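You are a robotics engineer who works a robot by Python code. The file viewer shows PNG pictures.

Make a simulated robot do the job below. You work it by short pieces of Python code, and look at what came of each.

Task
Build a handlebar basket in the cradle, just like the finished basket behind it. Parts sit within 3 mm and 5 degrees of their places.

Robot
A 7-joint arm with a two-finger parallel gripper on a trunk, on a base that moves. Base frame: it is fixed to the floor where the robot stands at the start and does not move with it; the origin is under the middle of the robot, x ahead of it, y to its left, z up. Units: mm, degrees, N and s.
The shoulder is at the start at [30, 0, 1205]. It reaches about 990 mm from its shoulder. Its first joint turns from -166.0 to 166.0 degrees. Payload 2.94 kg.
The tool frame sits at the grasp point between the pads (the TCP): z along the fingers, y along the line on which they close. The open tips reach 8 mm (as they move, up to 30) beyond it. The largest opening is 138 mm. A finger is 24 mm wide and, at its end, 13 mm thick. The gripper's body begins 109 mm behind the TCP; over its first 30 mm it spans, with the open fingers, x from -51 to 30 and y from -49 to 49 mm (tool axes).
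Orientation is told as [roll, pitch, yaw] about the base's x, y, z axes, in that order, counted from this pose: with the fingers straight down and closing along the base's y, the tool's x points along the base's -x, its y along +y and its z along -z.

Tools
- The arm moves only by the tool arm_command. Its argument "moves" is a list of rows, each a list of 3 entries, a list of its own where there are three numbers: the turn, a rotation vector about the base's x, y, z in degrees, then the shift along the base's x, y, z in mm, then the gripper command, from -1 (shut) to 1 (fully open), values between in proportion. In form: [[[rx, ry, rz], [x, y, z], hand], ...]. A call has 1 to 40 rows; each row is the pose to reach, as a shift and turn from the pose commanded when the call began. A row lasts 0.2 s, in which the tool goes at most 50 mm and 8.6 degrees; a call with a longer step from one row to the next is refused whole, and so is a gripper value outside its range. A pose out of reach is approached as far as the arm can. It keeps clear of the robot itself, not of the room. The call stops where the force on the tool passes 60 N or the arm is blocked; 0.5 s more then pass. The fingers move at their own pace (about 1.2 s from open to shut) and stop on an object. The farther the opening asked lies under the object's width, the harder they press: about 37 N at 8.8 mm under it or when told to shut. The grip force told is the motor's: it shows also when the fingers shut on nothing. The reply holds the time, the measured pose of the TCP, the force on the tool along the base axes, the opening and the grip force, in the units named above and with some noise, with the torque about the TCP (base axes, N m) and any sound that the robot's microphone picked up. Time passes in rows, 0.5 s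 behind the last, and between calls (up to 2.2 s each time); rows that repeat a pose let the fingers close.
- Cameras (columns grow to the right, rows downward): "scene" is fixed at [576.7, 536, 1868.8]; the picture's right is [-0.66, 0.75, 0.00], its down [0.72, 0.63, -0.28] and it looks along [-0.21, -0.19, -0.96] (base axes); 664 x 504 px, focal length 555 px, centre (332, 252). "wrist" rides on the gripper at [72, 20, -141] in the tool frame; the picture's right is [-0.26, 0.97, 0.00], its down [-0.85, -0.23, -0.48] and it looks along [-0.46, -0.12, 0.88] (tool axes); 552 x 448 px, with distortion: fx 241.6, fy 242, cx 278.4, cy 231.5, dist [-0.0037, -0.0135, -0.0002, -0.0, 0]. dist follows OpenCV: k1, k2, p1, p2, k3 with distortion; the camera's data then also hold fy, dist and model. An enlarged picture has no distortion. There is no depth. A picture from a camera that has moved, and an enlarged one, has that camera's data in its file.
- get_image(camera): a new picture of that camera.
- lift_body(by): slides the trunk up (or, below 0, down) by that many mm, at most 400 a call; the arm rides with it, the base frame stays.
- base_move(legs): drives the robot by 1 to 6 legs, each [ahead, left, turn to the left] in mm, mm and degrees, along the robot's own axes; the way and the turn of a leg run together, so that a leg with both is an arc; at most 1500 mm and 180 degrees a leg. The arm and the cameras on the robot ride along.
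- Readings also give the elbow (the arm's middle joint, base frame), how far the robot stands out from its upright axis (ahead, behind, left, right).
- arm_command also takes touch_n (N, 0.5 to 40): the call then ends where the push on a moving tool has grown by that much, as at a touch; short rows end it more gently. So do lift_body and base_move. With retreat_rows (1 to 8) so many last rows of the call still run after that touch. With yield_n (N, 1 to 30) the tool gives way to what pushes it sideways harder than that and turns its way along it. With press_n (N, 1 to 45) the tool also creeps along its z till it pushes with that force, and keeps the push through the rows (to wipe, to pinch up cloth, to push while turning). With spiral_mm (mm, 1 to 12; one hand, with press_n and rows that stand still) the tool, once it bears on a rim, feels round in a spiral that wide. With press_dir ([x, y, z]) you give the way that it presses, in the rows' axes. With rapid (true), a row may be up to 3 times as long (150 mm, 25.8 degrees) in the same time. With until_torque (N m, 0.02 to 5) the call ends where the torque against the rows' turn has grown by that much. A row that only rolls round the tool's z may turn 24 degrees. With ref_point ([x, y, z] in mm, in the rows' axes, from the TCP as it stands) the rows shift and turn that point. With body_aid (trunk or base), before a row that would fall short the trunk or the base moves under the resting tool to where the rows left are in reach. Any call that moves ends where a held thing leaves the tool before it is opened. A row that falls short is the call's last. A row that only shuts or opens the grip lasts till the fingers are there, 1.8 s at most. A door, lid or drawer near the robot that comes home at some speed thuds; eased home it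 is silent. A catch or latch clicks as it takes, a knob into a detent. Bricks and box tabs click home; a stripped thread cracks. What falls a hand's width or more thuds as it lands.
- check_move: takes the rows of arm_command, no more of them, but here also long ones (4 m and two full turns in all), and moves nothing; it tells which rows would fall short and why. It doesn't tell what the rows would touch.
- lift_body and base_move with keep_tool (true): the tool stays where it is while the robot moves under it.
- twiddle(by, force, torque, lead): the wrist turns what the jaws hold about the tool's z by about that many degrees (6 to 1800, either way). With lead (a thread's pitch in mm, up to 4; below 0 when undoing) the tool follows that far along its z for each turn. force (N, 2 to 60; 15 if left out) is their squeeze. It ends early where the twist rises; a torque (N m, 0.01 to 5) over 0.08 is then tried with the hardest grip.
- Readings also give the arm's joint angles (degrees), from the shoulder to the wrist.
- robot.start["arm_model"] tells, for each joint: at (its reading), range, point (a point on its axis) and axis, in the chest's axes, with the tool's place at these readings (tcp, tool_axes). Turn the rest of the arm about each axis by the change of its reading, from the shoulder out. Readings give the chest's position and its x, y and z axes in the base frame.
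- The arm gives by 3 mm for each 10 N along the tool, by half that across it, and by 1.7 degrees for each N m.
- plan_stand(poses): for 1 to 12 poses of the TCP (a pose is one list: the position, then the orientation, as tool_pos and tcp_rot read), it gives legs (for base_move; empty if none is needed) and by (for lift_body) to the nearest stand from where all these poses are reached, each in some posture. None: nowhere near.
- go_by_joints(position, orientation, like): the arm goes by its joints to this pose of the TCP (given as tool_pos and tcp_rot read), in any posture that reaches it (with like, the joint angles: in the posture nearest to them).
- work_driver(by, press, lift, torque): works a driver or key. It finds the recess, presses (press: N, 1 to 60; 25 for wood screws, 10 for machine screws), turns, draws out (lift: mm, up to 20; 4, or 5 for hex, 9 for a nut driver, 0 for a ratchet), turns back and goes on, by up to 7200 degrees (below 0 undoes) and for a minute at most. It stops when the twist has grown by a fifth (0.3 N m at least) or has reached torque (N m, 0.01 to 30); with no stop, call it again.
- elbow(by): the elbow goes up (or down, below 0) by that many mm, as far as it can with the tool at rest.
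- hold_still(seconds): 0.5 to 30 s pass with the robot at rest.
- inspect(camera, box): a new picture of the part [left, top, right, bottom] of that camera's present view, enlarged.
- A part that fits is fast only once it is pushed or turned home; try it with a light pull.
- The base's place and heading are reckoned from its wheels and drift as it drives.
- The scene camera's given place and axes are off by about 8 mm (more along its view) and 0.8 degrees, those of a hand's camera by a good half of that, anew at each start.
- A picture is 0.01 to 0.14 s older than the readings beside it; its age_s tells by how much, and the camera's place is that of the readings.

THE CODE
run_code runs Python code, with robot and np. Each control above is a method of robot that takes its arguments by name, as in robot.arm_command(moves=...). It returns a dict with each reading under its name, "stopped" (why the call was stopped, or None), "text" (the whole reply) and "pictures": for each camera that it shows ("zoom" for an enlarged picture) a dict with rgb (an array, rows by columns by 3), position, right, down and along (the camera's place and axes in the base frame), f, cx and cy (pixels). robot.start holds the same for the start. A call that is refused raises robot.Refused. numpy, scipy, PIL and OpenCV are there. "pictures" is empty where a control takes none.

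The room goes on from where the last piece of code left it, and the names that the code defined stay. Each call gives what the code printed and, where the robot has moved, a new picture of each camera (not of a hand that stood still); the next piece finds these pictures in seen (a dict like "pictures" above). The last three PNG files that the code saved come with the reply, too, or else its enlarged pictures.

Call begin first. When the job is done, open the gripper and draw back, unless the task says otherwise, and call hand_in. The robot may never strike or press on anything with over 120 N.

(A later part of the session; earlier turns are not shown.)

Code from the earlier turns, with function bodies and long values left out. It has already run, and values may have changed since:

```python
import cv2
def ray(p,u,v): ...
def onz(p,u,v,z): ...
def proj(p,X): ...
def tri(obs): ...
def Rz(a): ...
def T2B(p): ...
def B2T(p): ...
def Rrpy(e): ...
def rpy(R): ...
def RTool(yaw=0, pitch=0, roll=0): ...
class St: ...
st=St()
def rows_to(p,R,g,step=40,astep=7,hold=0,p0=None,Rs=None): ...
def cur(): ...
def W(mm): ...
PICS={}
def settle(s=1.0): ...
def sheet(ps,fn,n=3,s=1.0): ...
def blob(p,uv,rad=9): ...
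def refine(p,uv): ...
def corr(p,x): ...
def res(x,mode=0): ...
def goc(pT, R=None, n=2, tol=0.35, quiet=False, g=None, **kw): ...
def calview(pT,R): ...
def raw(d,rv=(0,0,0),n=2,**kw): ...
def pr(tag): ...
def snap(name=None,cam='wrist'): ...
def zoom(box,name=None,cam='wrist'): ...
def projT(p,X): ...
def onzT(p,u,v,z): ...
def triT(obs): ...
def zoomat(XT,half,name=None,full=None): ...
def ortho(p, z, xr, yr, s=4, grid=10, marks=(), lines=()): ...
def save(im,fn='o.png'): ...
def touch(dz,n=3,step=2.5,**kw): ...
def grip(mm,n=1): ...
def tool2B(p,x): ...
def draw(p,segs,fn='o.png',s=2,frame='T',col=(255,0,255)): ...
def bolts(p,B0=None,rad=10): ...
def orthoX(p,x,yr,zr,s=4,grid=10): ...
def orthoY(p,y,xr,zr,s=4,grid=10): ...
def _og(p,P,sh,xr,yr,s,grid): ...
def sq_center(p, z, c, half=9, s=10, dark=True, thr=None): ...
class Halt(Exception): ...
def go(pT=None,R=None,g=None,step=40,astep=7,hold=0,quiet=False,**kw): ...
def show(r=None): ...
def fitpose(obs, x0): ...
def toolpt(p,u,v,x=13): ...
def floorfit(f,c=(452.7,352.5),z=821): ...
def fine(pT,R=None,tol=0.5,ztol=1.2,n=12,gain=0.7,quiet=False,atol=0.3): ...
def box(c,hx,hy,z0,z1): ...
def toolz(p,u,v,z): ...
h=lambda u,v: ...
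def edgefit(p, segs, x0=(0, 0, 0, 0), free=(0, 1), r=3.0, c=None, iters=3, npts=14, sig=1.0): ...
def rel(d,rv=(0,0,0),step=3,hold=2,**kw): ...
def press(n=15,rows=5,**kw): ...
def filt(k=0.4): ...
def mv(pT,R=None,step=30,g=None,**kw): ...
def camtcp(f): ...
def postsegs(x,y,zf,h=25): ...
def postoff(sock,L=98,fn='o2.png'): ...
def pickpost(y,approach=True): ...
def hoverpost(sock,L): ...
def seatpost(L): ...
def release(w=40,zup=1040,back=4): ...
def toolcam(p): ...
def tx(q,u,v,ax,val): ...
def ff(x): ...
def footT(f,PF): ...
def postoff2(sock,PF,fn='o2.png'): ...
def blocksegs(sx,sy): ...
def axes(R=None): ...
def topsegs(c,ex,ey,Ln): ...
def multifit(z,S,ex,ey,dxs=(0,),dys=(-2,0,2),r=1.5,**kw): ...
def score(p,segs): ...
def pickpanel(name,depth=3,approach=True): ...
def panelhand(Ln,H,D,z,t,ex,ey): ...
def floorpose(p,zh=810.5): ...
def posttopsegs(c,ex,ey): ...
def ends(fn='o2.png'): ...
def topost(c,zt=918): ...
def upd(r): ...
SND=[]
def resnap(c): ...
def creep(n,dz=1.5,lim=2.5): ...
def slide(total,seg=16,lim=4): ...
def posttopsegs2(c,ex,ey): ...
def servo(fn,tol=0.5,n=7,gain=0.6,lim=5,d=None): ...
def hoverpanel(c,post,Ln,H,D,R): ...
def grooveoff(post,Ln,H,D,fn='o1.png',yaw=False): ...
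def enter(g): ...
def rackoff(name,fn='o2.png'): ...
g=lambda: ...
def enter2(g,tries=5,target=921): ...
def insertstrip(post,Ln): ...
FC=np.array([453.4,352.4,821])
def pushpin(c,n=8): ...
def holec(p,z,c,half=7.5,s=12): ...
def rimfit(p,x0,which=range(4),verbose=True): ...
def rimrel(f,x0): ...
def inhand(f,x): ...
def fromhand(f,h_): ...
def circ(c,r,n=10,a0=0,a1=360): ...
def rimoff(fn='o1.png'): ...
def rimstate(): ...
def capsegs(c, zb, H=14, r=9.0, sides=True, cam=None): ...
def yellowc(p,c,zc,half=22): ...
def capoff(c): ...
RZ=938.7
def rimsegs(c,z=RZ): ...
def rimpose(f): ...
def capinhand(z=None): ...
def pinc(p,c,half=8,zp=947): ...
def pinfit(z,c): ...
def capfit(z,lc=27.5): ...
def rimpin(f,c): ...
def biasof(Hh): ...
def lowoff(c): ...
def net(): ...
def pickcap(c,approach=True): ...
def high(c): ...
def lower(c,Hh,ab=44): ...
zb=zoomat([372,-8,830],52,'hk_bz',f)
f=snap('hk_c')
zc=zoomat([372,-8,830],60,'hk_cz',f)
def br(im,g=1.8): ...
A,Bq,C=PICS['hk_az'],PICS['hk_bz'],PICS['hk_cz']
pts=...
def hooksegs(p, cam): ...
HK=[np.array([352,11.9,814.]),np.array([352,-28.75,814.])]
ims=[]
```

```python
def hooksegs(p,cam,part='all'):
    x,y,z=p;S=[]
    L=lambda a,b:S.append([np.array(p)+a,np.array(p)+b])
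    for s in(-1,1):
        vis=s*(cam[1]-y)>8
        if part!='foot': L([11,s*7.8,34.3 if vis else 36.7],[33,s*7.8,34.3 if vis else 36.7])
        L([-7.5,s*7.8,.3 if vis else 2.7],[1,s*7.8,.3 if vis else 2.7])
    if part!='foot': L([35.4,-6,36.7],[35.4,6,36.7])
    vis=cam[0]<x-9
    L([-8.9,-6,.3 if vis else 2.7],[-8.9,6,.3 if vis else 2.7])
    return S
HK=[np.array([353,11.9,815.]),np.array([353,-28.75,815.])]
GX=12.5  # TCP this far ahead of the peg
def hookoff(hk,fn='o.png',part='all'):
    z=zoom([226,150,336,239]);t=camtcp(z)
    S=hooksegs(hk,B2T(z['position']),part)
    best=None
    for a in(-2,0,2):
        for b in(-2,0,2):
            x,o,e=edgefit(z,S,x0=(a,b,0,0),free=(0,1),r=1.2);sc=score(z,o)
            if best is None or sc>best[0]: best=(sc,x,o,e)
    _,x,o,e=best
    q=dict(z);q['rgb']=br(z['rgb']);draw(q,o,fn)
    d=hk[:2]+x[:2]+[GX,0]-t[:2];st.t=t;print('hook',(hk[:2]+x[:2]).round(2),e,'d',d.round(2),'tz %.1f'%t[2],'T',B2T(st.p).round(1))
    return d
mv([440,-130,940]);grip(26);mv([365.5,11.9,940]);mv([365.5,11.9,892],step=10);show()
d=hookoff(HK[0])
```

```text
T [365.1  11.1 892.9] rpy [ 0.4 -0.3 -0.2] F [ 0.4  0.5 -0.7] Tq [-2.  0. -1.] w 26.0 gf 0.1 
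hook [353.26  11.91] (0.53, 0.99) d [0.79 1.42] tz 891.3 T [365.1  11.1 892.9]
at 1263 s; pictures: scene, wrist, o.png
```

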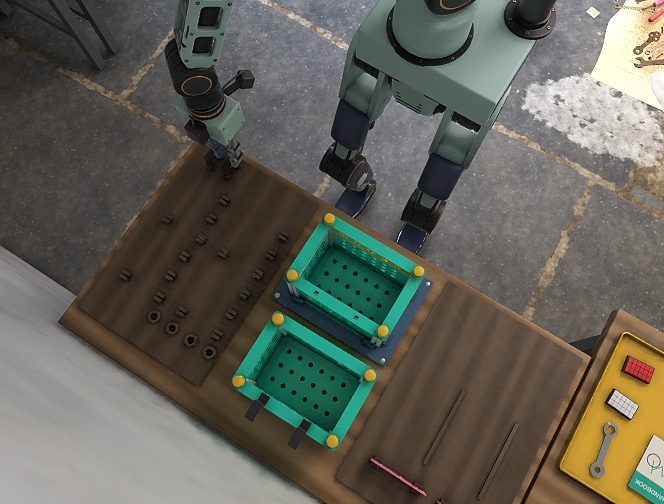

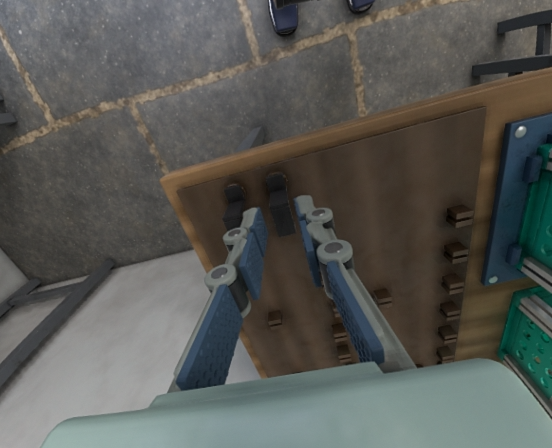

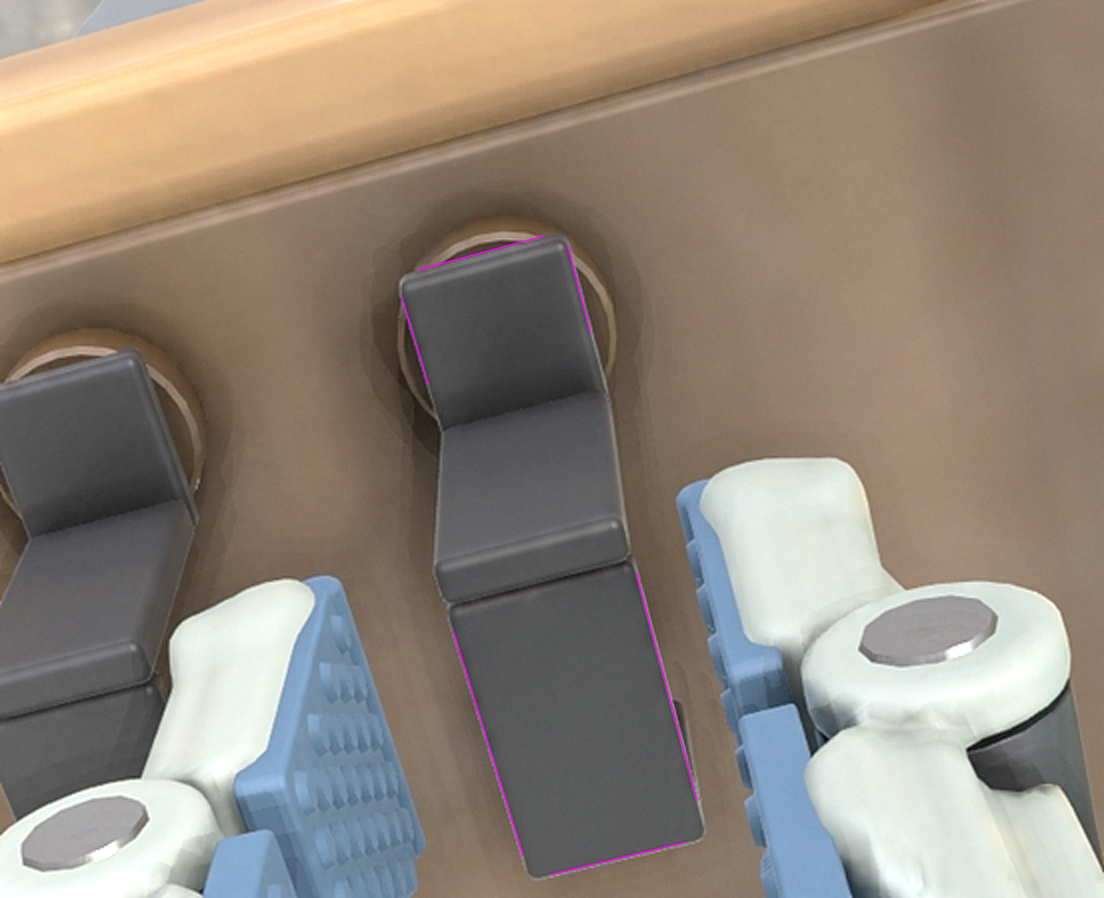

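```python
def hookoff(hk,fn='o.png',part='all'):
    z=zoom([226,160,346,257]);t=camtcp(z)
    S=hooksegs(hk,B2T(z['position']),part)
    best=None
    for a in(-2,0,2):
        for b in(-2,0,2):
            x,o,e=edgefit(z,S,x0=(a,b,0,0),free=(0,1),r=1.2);sc=score(z,o)
            if best is None or sc>best[0]: best=(sc,x,o,e)
    _,x,o,e=best
    q=dict(z);q['rgb']=br(z['rgb']);draw(q,o,fn)
    d=hk[:2]+x[:2]+[GX,-0.4]-t[:2];st.t=t;st.hz=z;st.hp=hk+x[:3];print('hook',(hk[:2]+x[:2]).round(2),e,'d',d.round(2),'tz %.1f'%t[2],'T',B2T(st.p).round(1))
    return d
rel([0.4,0.8,0])
r=rel([0,0,-28],step=2.5,hold=2,touch_n=3);show();assert not r['stopped']
def fn():
    d=hookoff(HK[0]);return d*[0.4,1]
print(servo(fn,tol=0.5))
```

```text
T [367.   11.9 863.3] rpy [ 0.4 -0.3 -0.2] F [-0.5 -0.1 -0.4] Tq [ 0.  1. -1.] w 26.0 gf 0.2 
hook [353.14  12.04] (0.54, 0.98) d [0.78 0.62] tz 864.5 T [367.   11.9 863.3]
hook [353.21  12.  ] (0.52, 0.96) d [0.86 0.58] tz 864.5 T [367.   11.9 863.3]
hook [353.92  11.48] (0.32, 0.79) d [-0.7  -0.15] tz 863.1 T [367.2  11.1 864.5]
True
at 1268 s; pictures: scene, wrist, o.png
```

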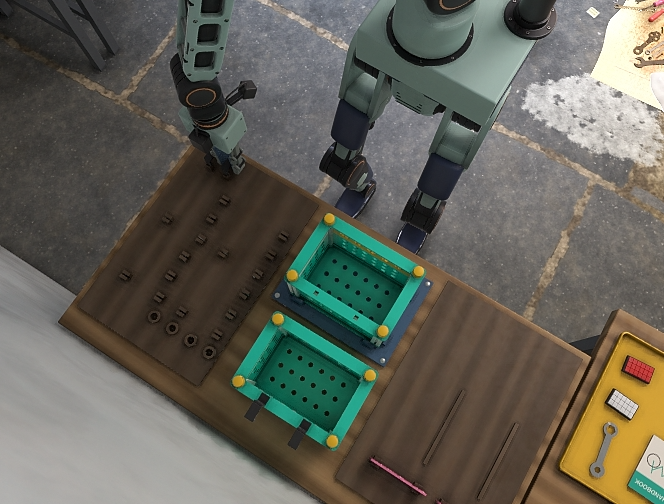

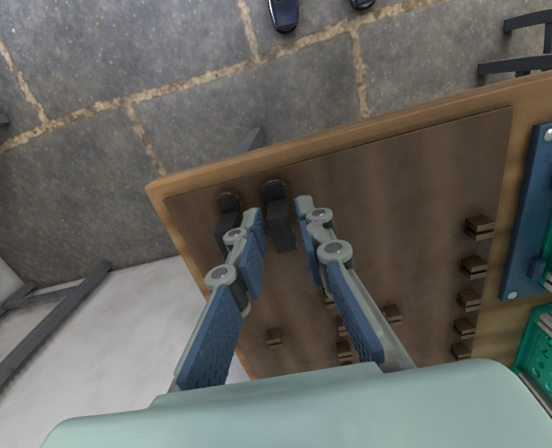

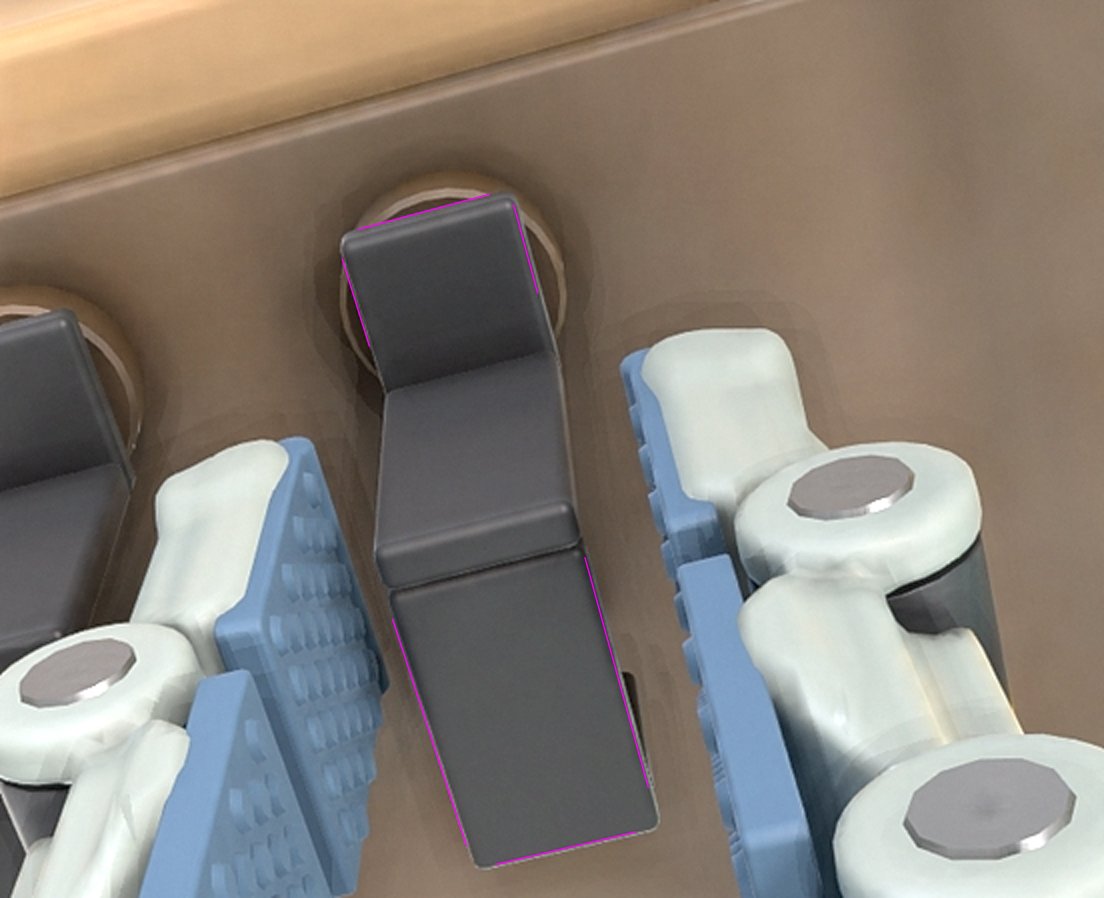

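```python
grip(20,1);grip(12.5,1);show()
d=hookoff(HK[0],'a.png');hrel=st.hp-st.t;print('peg-tcp',hrel.round(2));z0=st.hz
r=rel([0,0,20],step=2.5,hold=2,touch_n=6);show()
settle(2.0);show()
z1=zoom([226,160,346,257])
save(np.hstack([br(z0['rgb']),br(z1['rgb'])]),'b.png')
```

```text
T [367.2  11.1 864.4] rpy [ 0.4 -0.3 -0.2] F [-1.2  0.5 -0.3] Tq [ 3. -2.  2.] w 16.3 gf 11.1 
hook [354.    12.18] (0.32, 0.83) d [-0.63  0.55] tz 863.0 T [367.2  11.1 864.4]
peg-tcp [-13.13   0.95 -47.97]
T [366.8  11.1 883.9] rpy [ 0.4 -0.3 -0.2] F [-0.2 -0.6 -1.2] Tq [ 1. -0.  0.] w 16.3 gf 10.6 
T [366.7  11.1 883.7] rpy [ 0.4 -0.3 -0.2] F [-0.1  0.5 -0.2] Tq [-1.  1.  0.] w 16.3 gf 10.6
at 1274 s; pictures: scene, wrist, a.png, b.png
```

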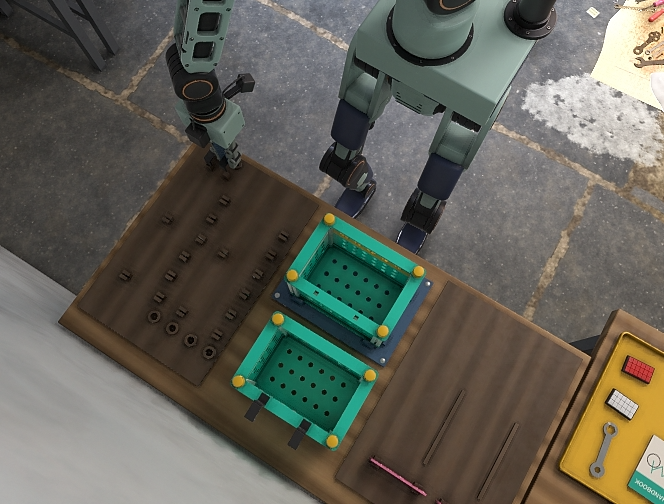

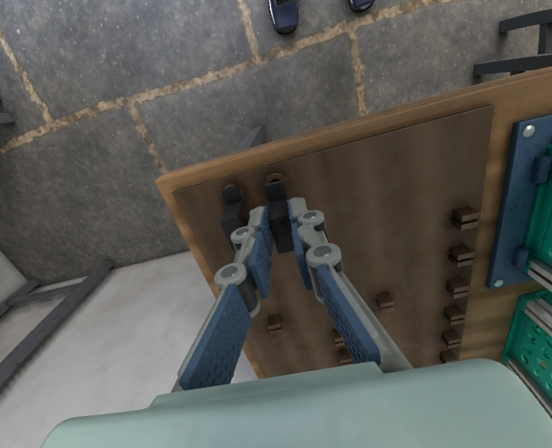

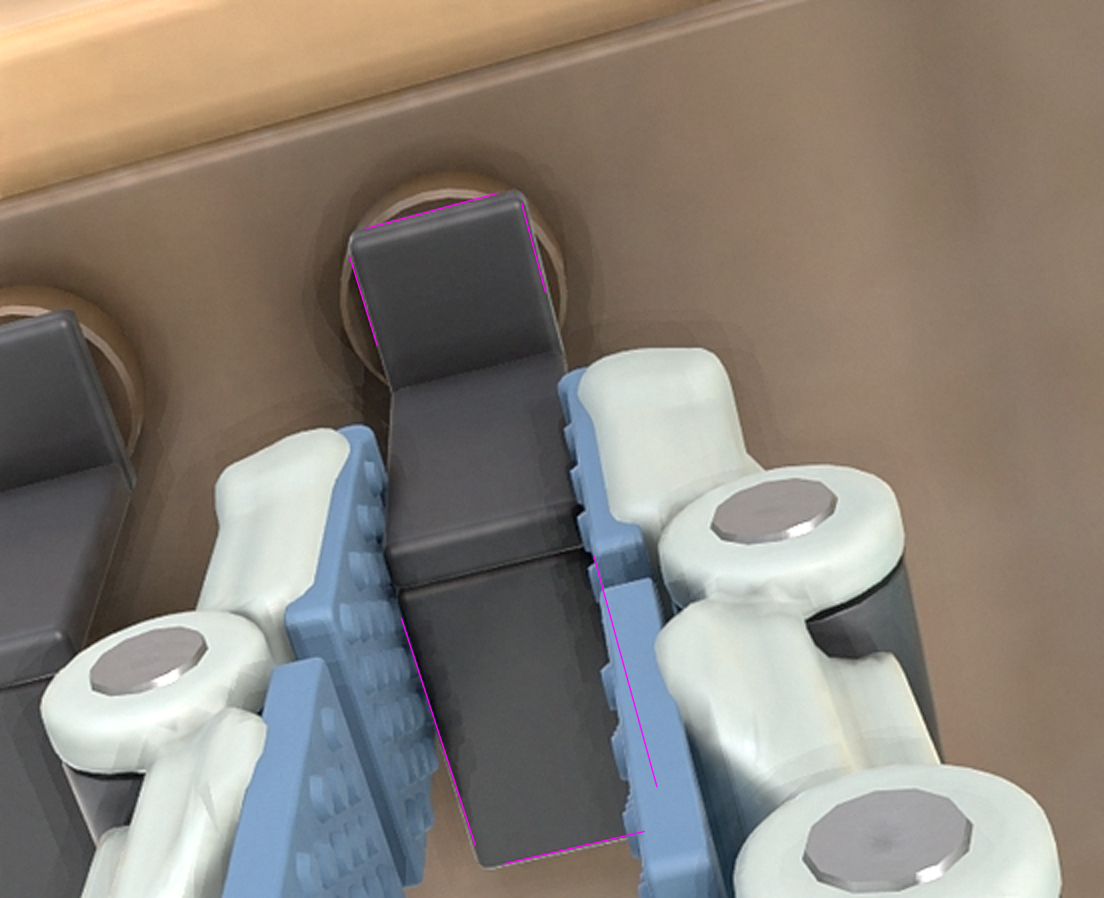

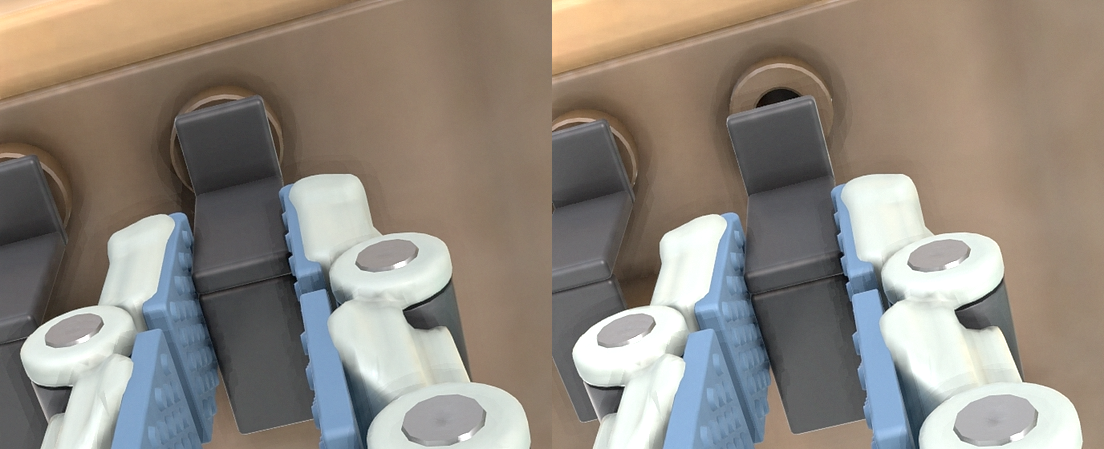

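```python
mv([cur()[0],cur()[1],1045],step=20)
HL=np.array([FC[0]+60,FC[1]+40]);HR=np.array([FC[0]+60,FC[1]-40])
mv([HL[0]+13.1,HL[1]-0.9,1045],step=25);settle(0.6);show()
ZH=[230,150,326,228]
f=snap('hl_f');z=zoom(ZH,'hl_z');t=camtcp(z);x,o,e=rimpose(f);print(x,e,t)
im=ortho(z,RZ+x[2],(HL[0]-16,HL[0]+16),(HL[1]-16,HL[1]+16),25,grid=2);save(im,'a.png')
save(cv2.resize(z['rgb'],None,fx=2,fy=2,interpolation=cv2.INTER_CUBIC),'b.png')
draw(f,o,'c.png')
```

```text
T [ 525.2  393.3 1044.6] rpy [ 0.4 -0.3 -0.2] F [-1.5 -0.3 -0.2] Tq [0. 1. 0.] w 16.3 gf 10.9 
[-0.25  1.47 -0.25 -0.14] (0.03, 0.98) [ 524.59  393.16 1045.98]
at 1281 s; pictures: scene, wrist, a.png, b.png, c.png
```

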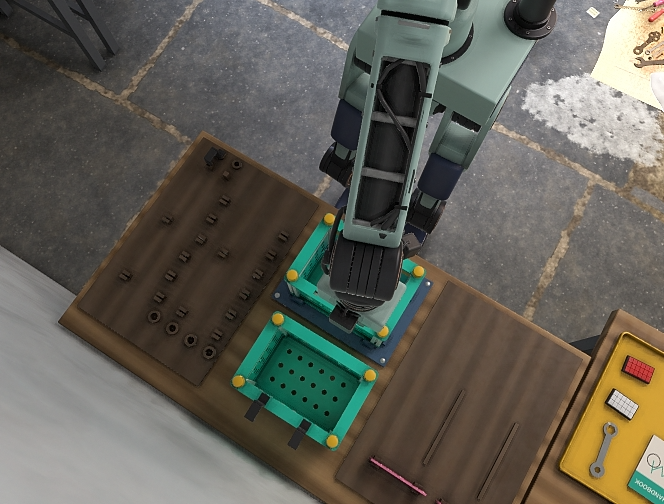

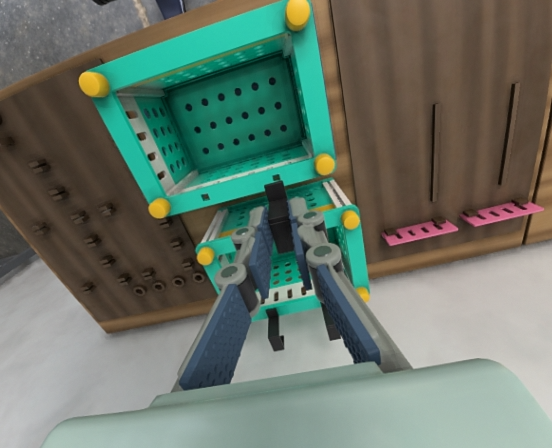

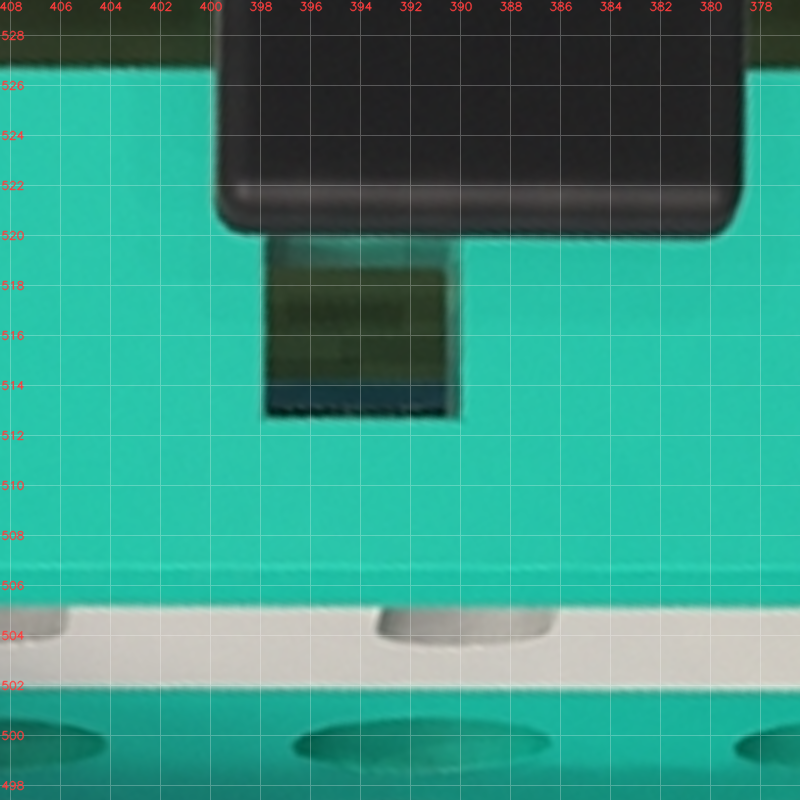

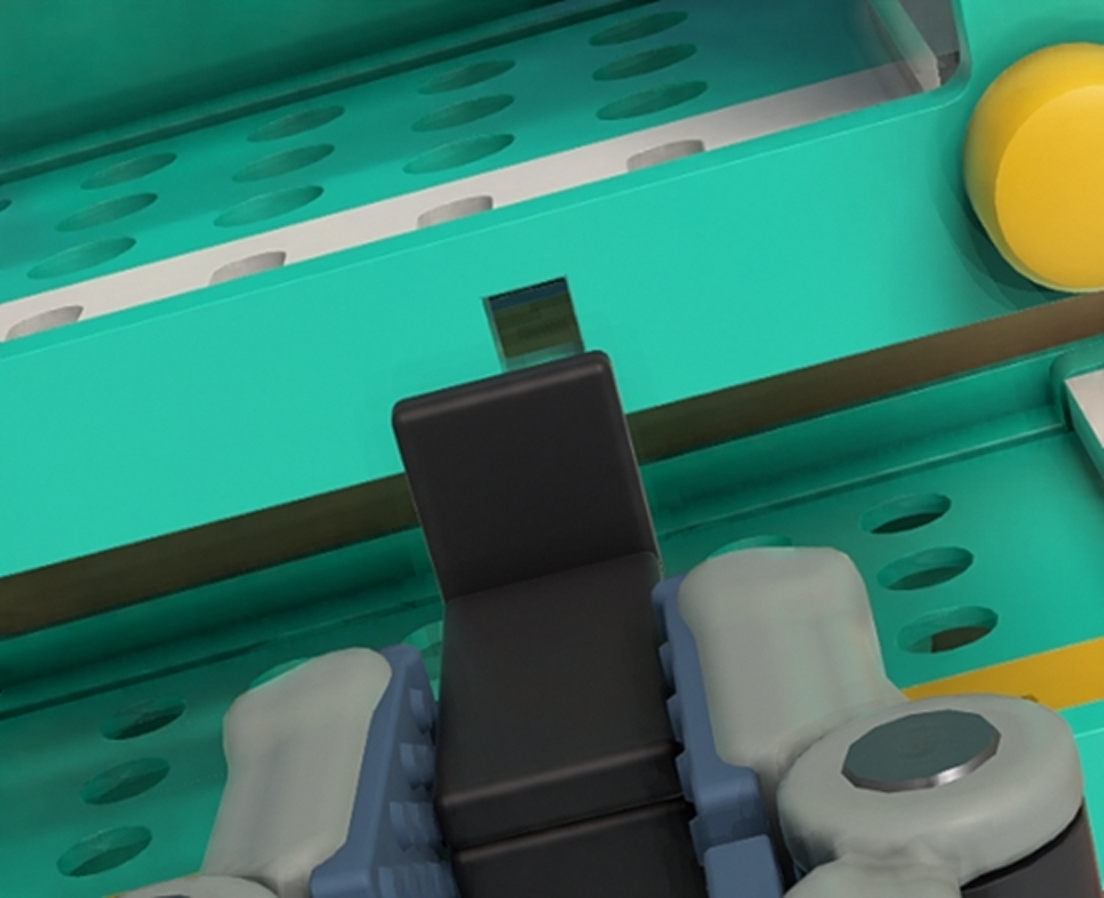

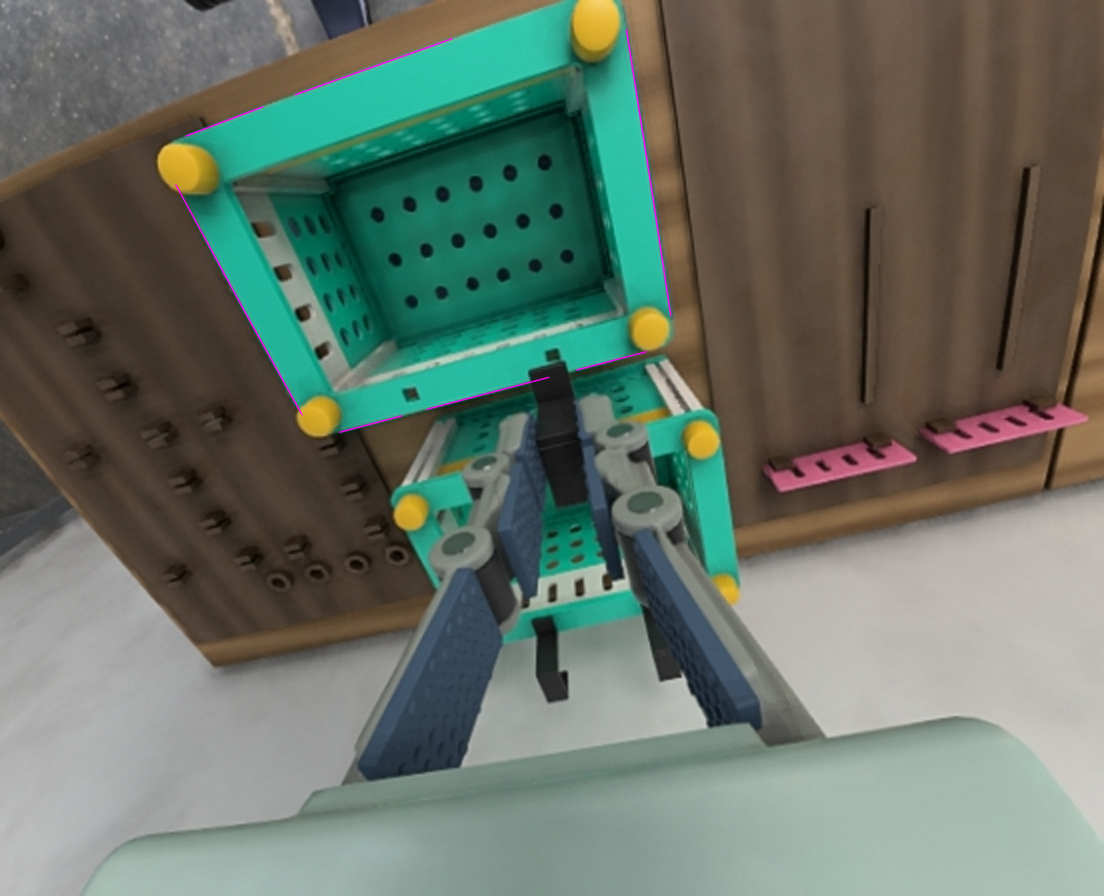

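```python
HZ=-48.7
def hookrel(z=None,fn=None):
    z=z or zoom([226,160,346,257]);t=camtcp(z)
    p=t+[-13.1,0.9,HZ];S=hooksegs(p,B2T(z['position']))
    S=[s for i,s in enumerate(S) if i!=2]
    x,o,e=edgefit(z,S,free=(0,1),r=1.2)
    if fn: q=dict(z);q['rgb']=br(z['rgb']);draw(q,o,fn)
    return p[:2]+x[:2]-t[:2],e
hq,e=hookrel(fn='a.png');print(hq,e)
HL=np.array([FC[0]+63,FC[1]+40]);HR=np.array([FC[0]+63,FC[1]-40])
rp,x,e=rimpin(f,HL);hb=np.array([516.7,393.95])-t[:2]-(rp-camtcp(f)[:2]);print('bias',hb)
def hkoff(c):
    f=snap();tf=camtcp(f);rp,x,e=rimpin(f,c)
    d=rp-tf[:2]+hb*0.9-hq
    st.ab=tf[2]-RZ-x[2]+HZ
    print('d',d.round(2),'foot above rim %.1f'%st.ab,e,'yaw %.2f'%x[3],'T',B2T(st.p).round(1))
    return d
d=hkoff(HL);rel([d[0],d[1],0]);d=hkoff(HL)
rel([0,0,-(st.ab-16)],step=5)
print(servo(lambda:hkoff(HL),tol=0.5))
z=zoom([226,160,346,257]);save(cv2.resize(z['rgb'],None,fx=2,fy=2,interpolation=cv2.INTER_CUBIC),'b.png');print(hookrel(z))
```

```text
[-13.17   1.31] (0.71, 0.97)
bias [0.45 0.23]
d [ 5.22 -0.5 ] foot above rim 58.8 (0.03, 0.98) yaw -0.13 T [ 525.2  393.3 1044.6]
d [-0.18  1.36] foot above rim 59.1 (0.01, 1.0) yaw -0.11 T [ 530.2  390.5 1045.1]
d [-1.43  1.98] foot above rim 14.5 (0.03, 0.95) yaw 0.05 T [ 532.5  389.4 1001. ]
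d [-0.73 -0.13] foot above rim 14.8 (0.02, 0.97) yaw -0.13 T [ 530.1  392.1 1000.8]
d [-0.5  0.4] foot above rim 14.8 (0.02, 0.97) yaw -0.15 T [ 530.1  392.  1000.8]
d [0.69 0.48] foot above rim 14.5 (0.05, 0.97) yaw -0.14 T [ 529.3  391.8 1001.8]
d [-0.35  0.02] foot above rim 14.7 (0.03, 0.96) yaw -0.12 T [ 530.8  392.1 1000.9]
True
(array([-12.98,   0.53]), (0.52, 0.97))
at 1287 s; pictures: scene, wrist, a.png, b.png
```

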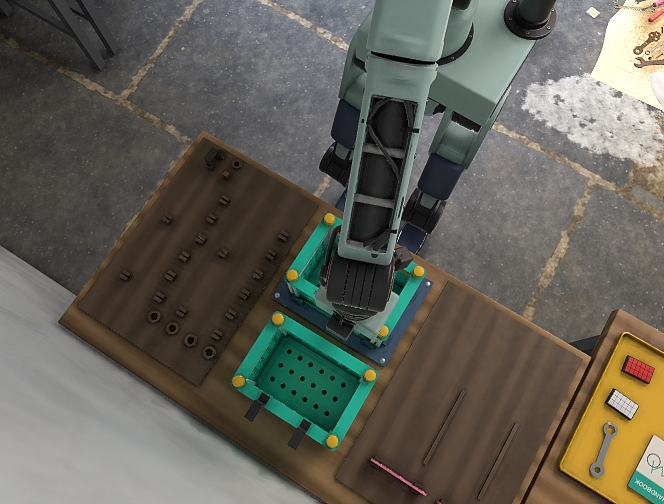

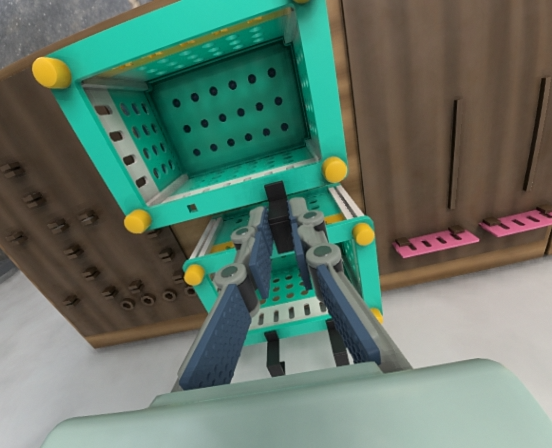

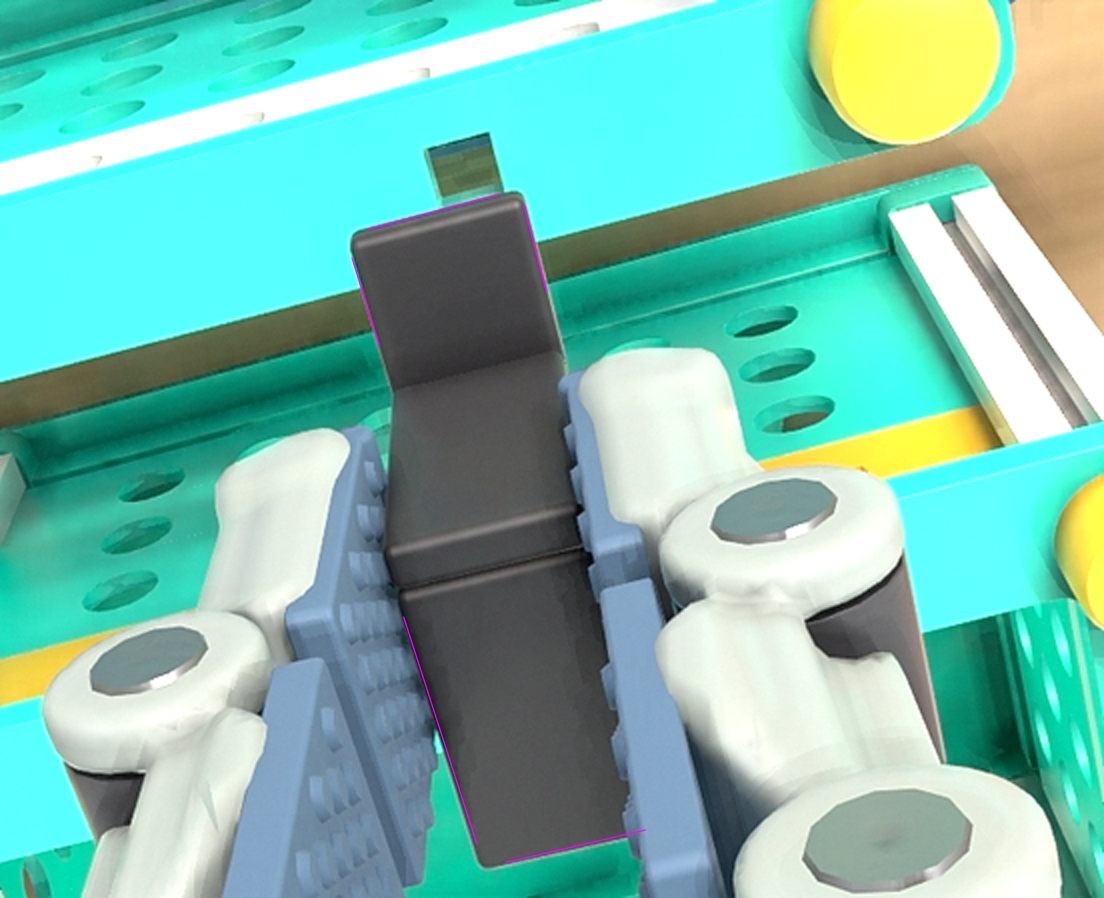

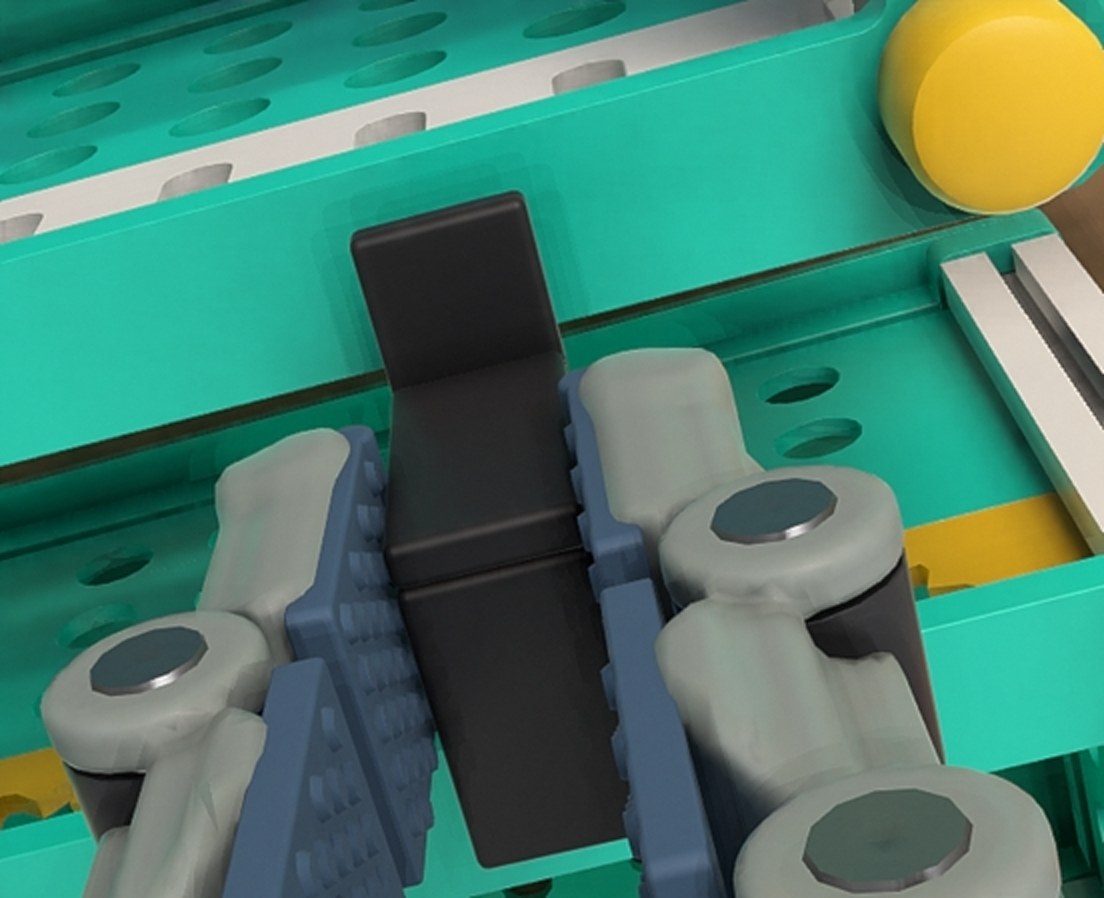

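```python
def hkoff(c):
    f=snap();tf=camtcp(f);rp,x,e=rimpin(f,c);hq,e2=hookrel()
    d=rp-tf[:2]+hb*0.9-hq
    st.ab=tf[2]-RZ-x[2]+HZ
    print('d',d.round(2),'hq',hq.round(2),'foot above rim %.1f'%st.ab,e,'yaw %.2f'%x[3],'T',B2T(st.p).round(1))
    return d
print(servo(lambda:hkoff(HL),tol=0.55))
for i in range(10):
    ok=creep(1,1.3,2.5);d=hkoff(HL)
    if not ok or st.ab<4.5: break
    if np.linalg.norm(d)>0.6 and st.ab>8: rel([.6*d[0],.6*d[1],0])
z=zoom([226,160,346,257]);save(cv2.resize(z['rgb'],None,fx=2,fy=2,interpolation=cv2.INTER_CUBIC),'b.png')
```

```text
d [-0.55  0.87] hq [-12.98   0.52] foot above rim 14.6 (0.04, 0.96) yaw -0.10 T [ 530.8  392.1 1000.9]
d [0.87 0.41] hq [-12.89   0.71] foot above rim 14.5 (0.06, 0.97) yaw 0.00 T [ 529.8  392.1 1000.2]
d [-0.57  0.92] hq [-12.98   0.67] foot above rim 14.6 (0.01, 0.96) yaw -0.01 T [ 530.1  392.1 1001. ]
d [-0.13 -0.04] hq [-13.07   0.74] foot above rim 14.5 (0.04, 0.97) yaw 0.01 T [ 530.   392.3 1000.9]
True
998.0 F [-0.29 -0.24 -0.09] Tq [-2. -1.  1.] yaw -0.1 
d [-0.3  0. ] hq [-12.64   0.67] foot above rim 13.5 (0.11, 0.97) yaw -0.02 T [531.3 393.2 998. ]
998.7 F [-0.38 -0.18 -0.19] Tq [-4.  1. -5.] yaw -0.1 
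d [-0.67  0.83] hq [-13.2    0.56] foot above rim 12.4 (0.04, 0.97) yaw -0.03 T [531.3 392.3 998.7]
998.0 F [ 0.11 -0.11  0.05] Tq [ 1. -0.  1.] yaw -0.2 
d [ 0.56 -0.96] hq [-13.16   0.81] foot above rim 11.6 (0.14, 0.97) yaw -0.15 T [529.3 394.5 998. ]
995.8 F [ 0.1  -0.03 -0.25] Tq [-1.  1.  2.] yaw -0.2 
d [ 0.16 -0.25] hq [-12.91   0.49] foot above rim 9.4 (0.18, 0.98) yaw -0.18 T [529.3 393.7 995.8]
995.4 F [-0.22 -0.21  0.02] Tq [0. 0. 0.] yaw -0.2 
d [ 0.22 -0.17] hq [-13.39   0.95] foot above rim 8.5 (0.2, 0.97) yaw -0.14 T [530.1 393.  995.4]
993.2 F [-0.06 -0.27 -0.01] Tq [ 3.  0. -2.] yaw -0.2 
d [ 0.73 -1.06] hq [-13.27   1.09] foot above rim 7.0 (0.19, 0.97) yaw -0.08 T [529.8 394.4 993.2]
992.9 F [ 0.06 -0.18  0.08] Tq [ 0. -4.  2.] yaw -0.2 
d [ 0.61 -0.69] hq [-13.15   0.94] foot above rim 6.0 (0.03, 0.98) yaw -0.12 T [529.5 395.1 992.9]
991.3 F [-0.44 -1.07  0.64] Tq [-3.  2. -1.] yaw -0.1 
d [ 0.06 -0.37] hq [-13.44   0.49] foot above rim 5.0 (0.06, 0.98) yaw -0.04 T [530.2 394.2 991.3]
990.5 F [-0.02 -0.03 -0.02] Tq [0. 0. 1.] yaw -0.2 
d [ 0.66 -0.17] hq [-13.56   0.61] foot above rim 4.2 (0.03, 0.97) yaw -0.06 T [529.5 393.8 990.5]
at 1301 s; pictures: scene, wrist, b.png
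```

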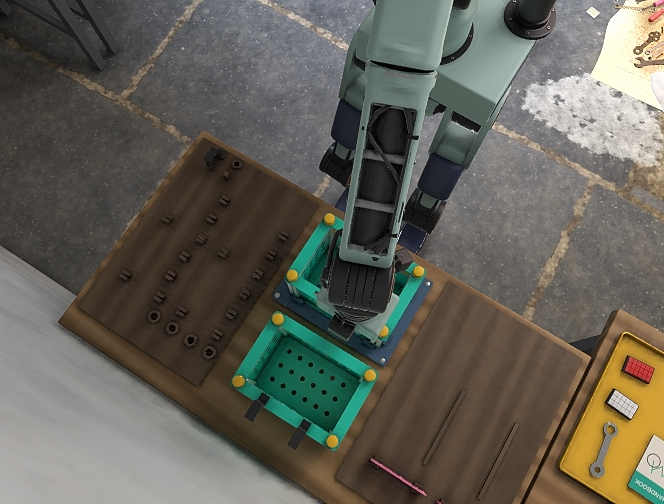

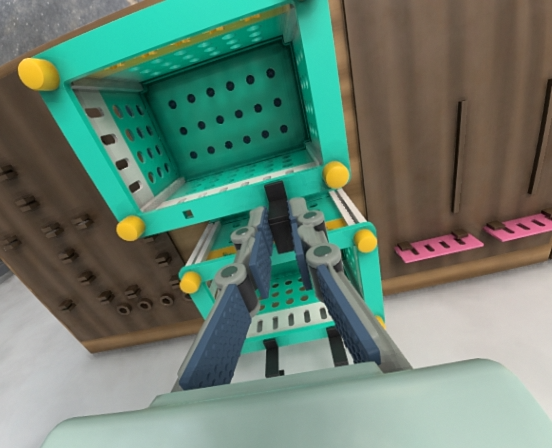

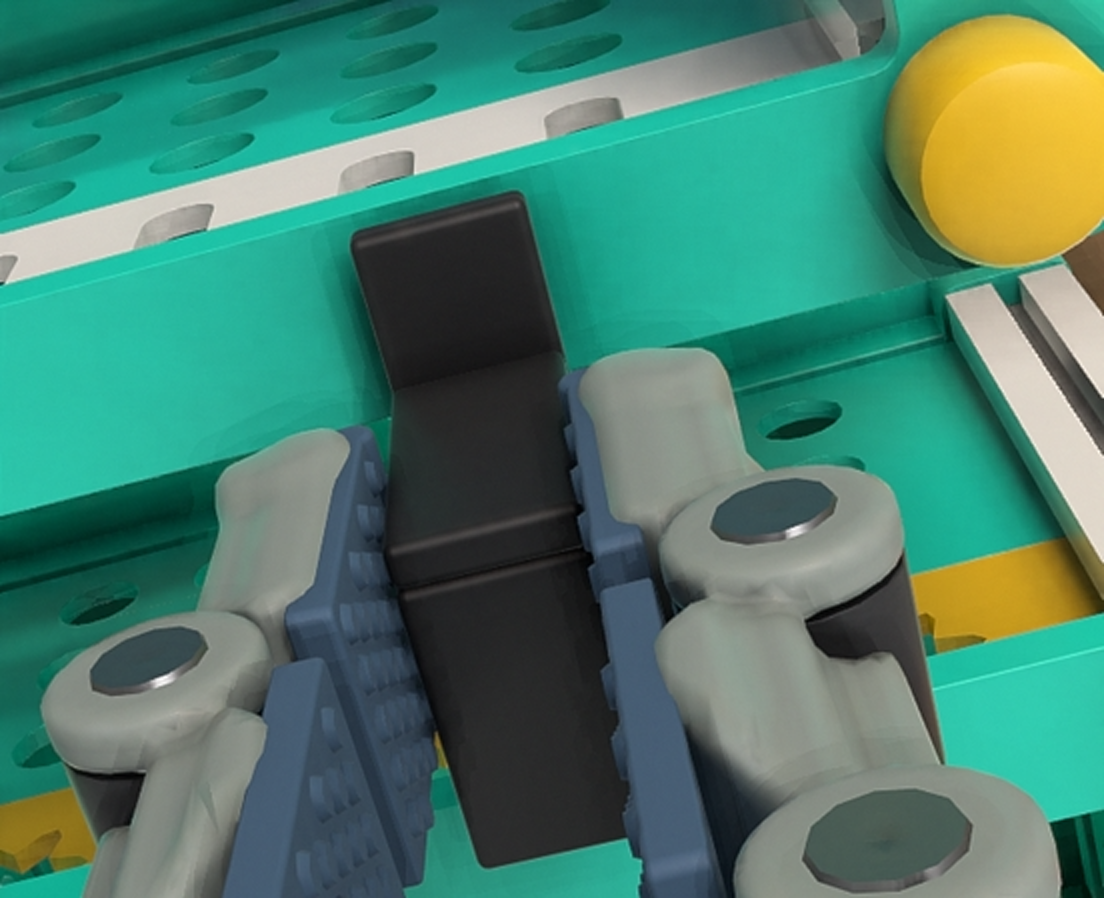

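```python
k=len(SND)
for i in range(8):
    ok=creep(1,1.0,3.5);d=hkoff(HL)
    if not ok or len(SND)>k: break
show()
z=zoom([226,160,346,257]);save(cv2.resize(z['rgb'],None,fx=2,fy=2,interpolation=cv2.INTER_CUBIC),'b.png');print('active',net()+2)
```

```text
989.2 F [-0.13 -0.14 -0.12] Tq [ 1. -3. -1.] yaw -0.2 
d [ 0.7  -0.12] hq [-13.44   1.01] foot above rim 3.3 (0.04, 0.98) yaw -0.02 T [530.4 393.5 989.2]
  ## t=1303.2 heard: snap, snap
988.2 F [-0.62 -0.23  1.48] Tq [ 3. -1.  1.] yaw -0.2 STOP
d [0.32 0.11] hq [-13.23   0.66] foot above rim 1.5 (0.04, 0.98) yaw -0.06 T [529.8 392.9 988.2]
T [529.8 392.9 988.2] rpy [ 0.6 -0.4 -0.2] F [ 0.3 -0.5  0.9] Tq [ 3. -1.  1.] w 16.3 gf 10.1 STOP stopped in row 4: the force on the tool changed by as much as was asked; the commanded pose now lies on the row's line, as far along as the tool got
    ['heard: snap, snap']
active 8
at 1303 s; pictures: scene, wrist, b.png
```

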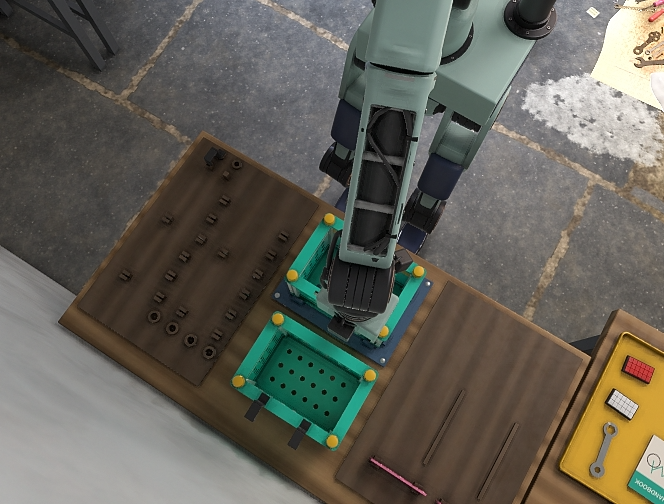

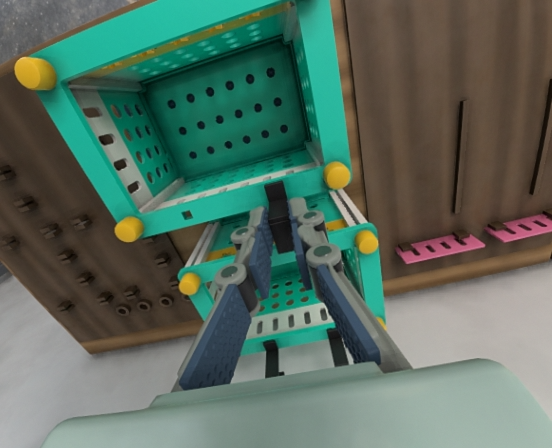

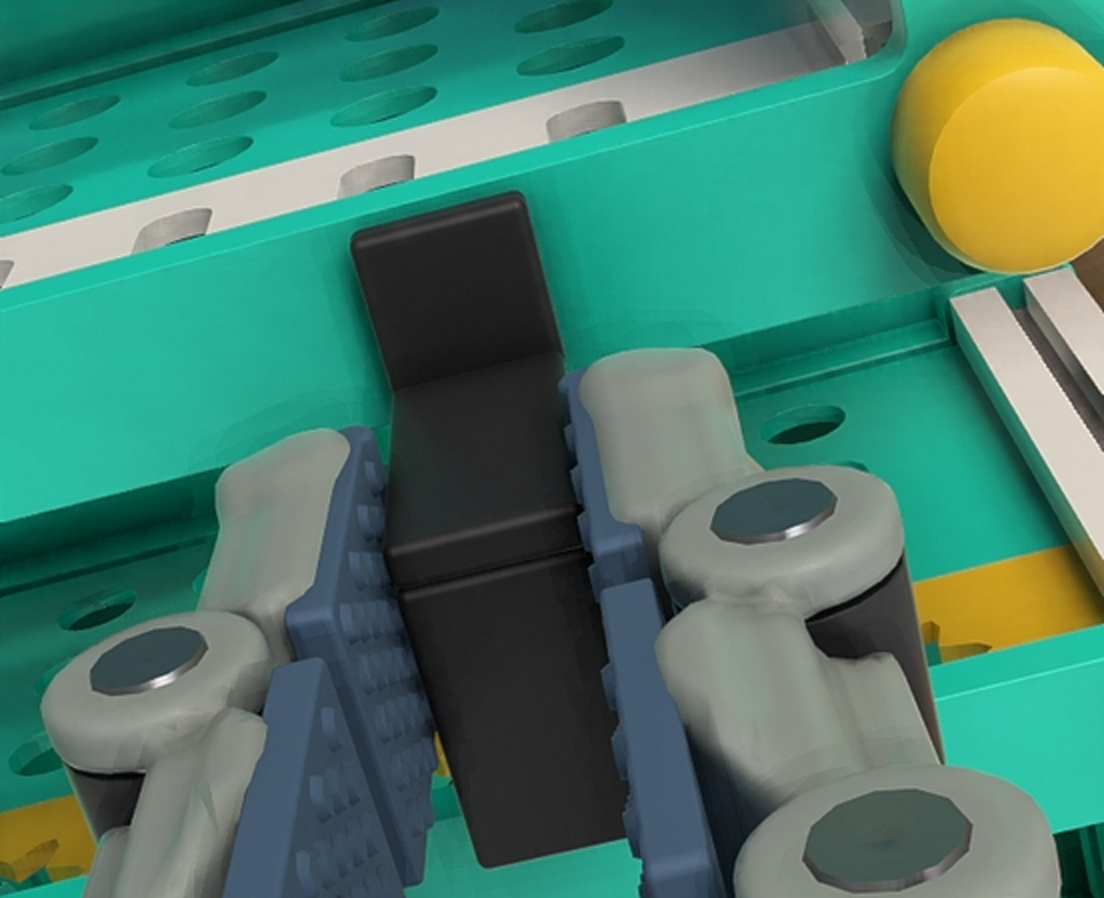

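```python
def pull(lim=2.0,n=7):
    k=len(SND)
    for i in range(n):
        r=rel([0,0,0.7],step=0.35,hold=4);mf=B2T(r['mean force'])
        f=snap();x,o,e=rimpose(f);print(B2T(st.p).round(1),mf.round(1),'above rim %.1f'%(camtcp(f)[2]-RZ-x[2]))
        if len(SND)>k or mf[2]<-lim: break
    return mf
mf=pull()
z=zoom([226,160,346,257]);save(cv2.resize(z['rgb'],None,fx=2,fy=2,interpolation=cv2.INTER_CUBIC),'b.png');print('active',net()+2)
```

```text
[529.8 392.9 988.2] [ 0.2  0.1 -0.1] above rim 50.2
[529.8 392.9 988.6] [-0.2  0.1 -1.1] above rim 50.6
[529.8 392.9 988.7] [-0.3 -0.2 -2.6] above rim 50.6
active 8
at 1307 s; pictures: scene, wrist, b.png
```

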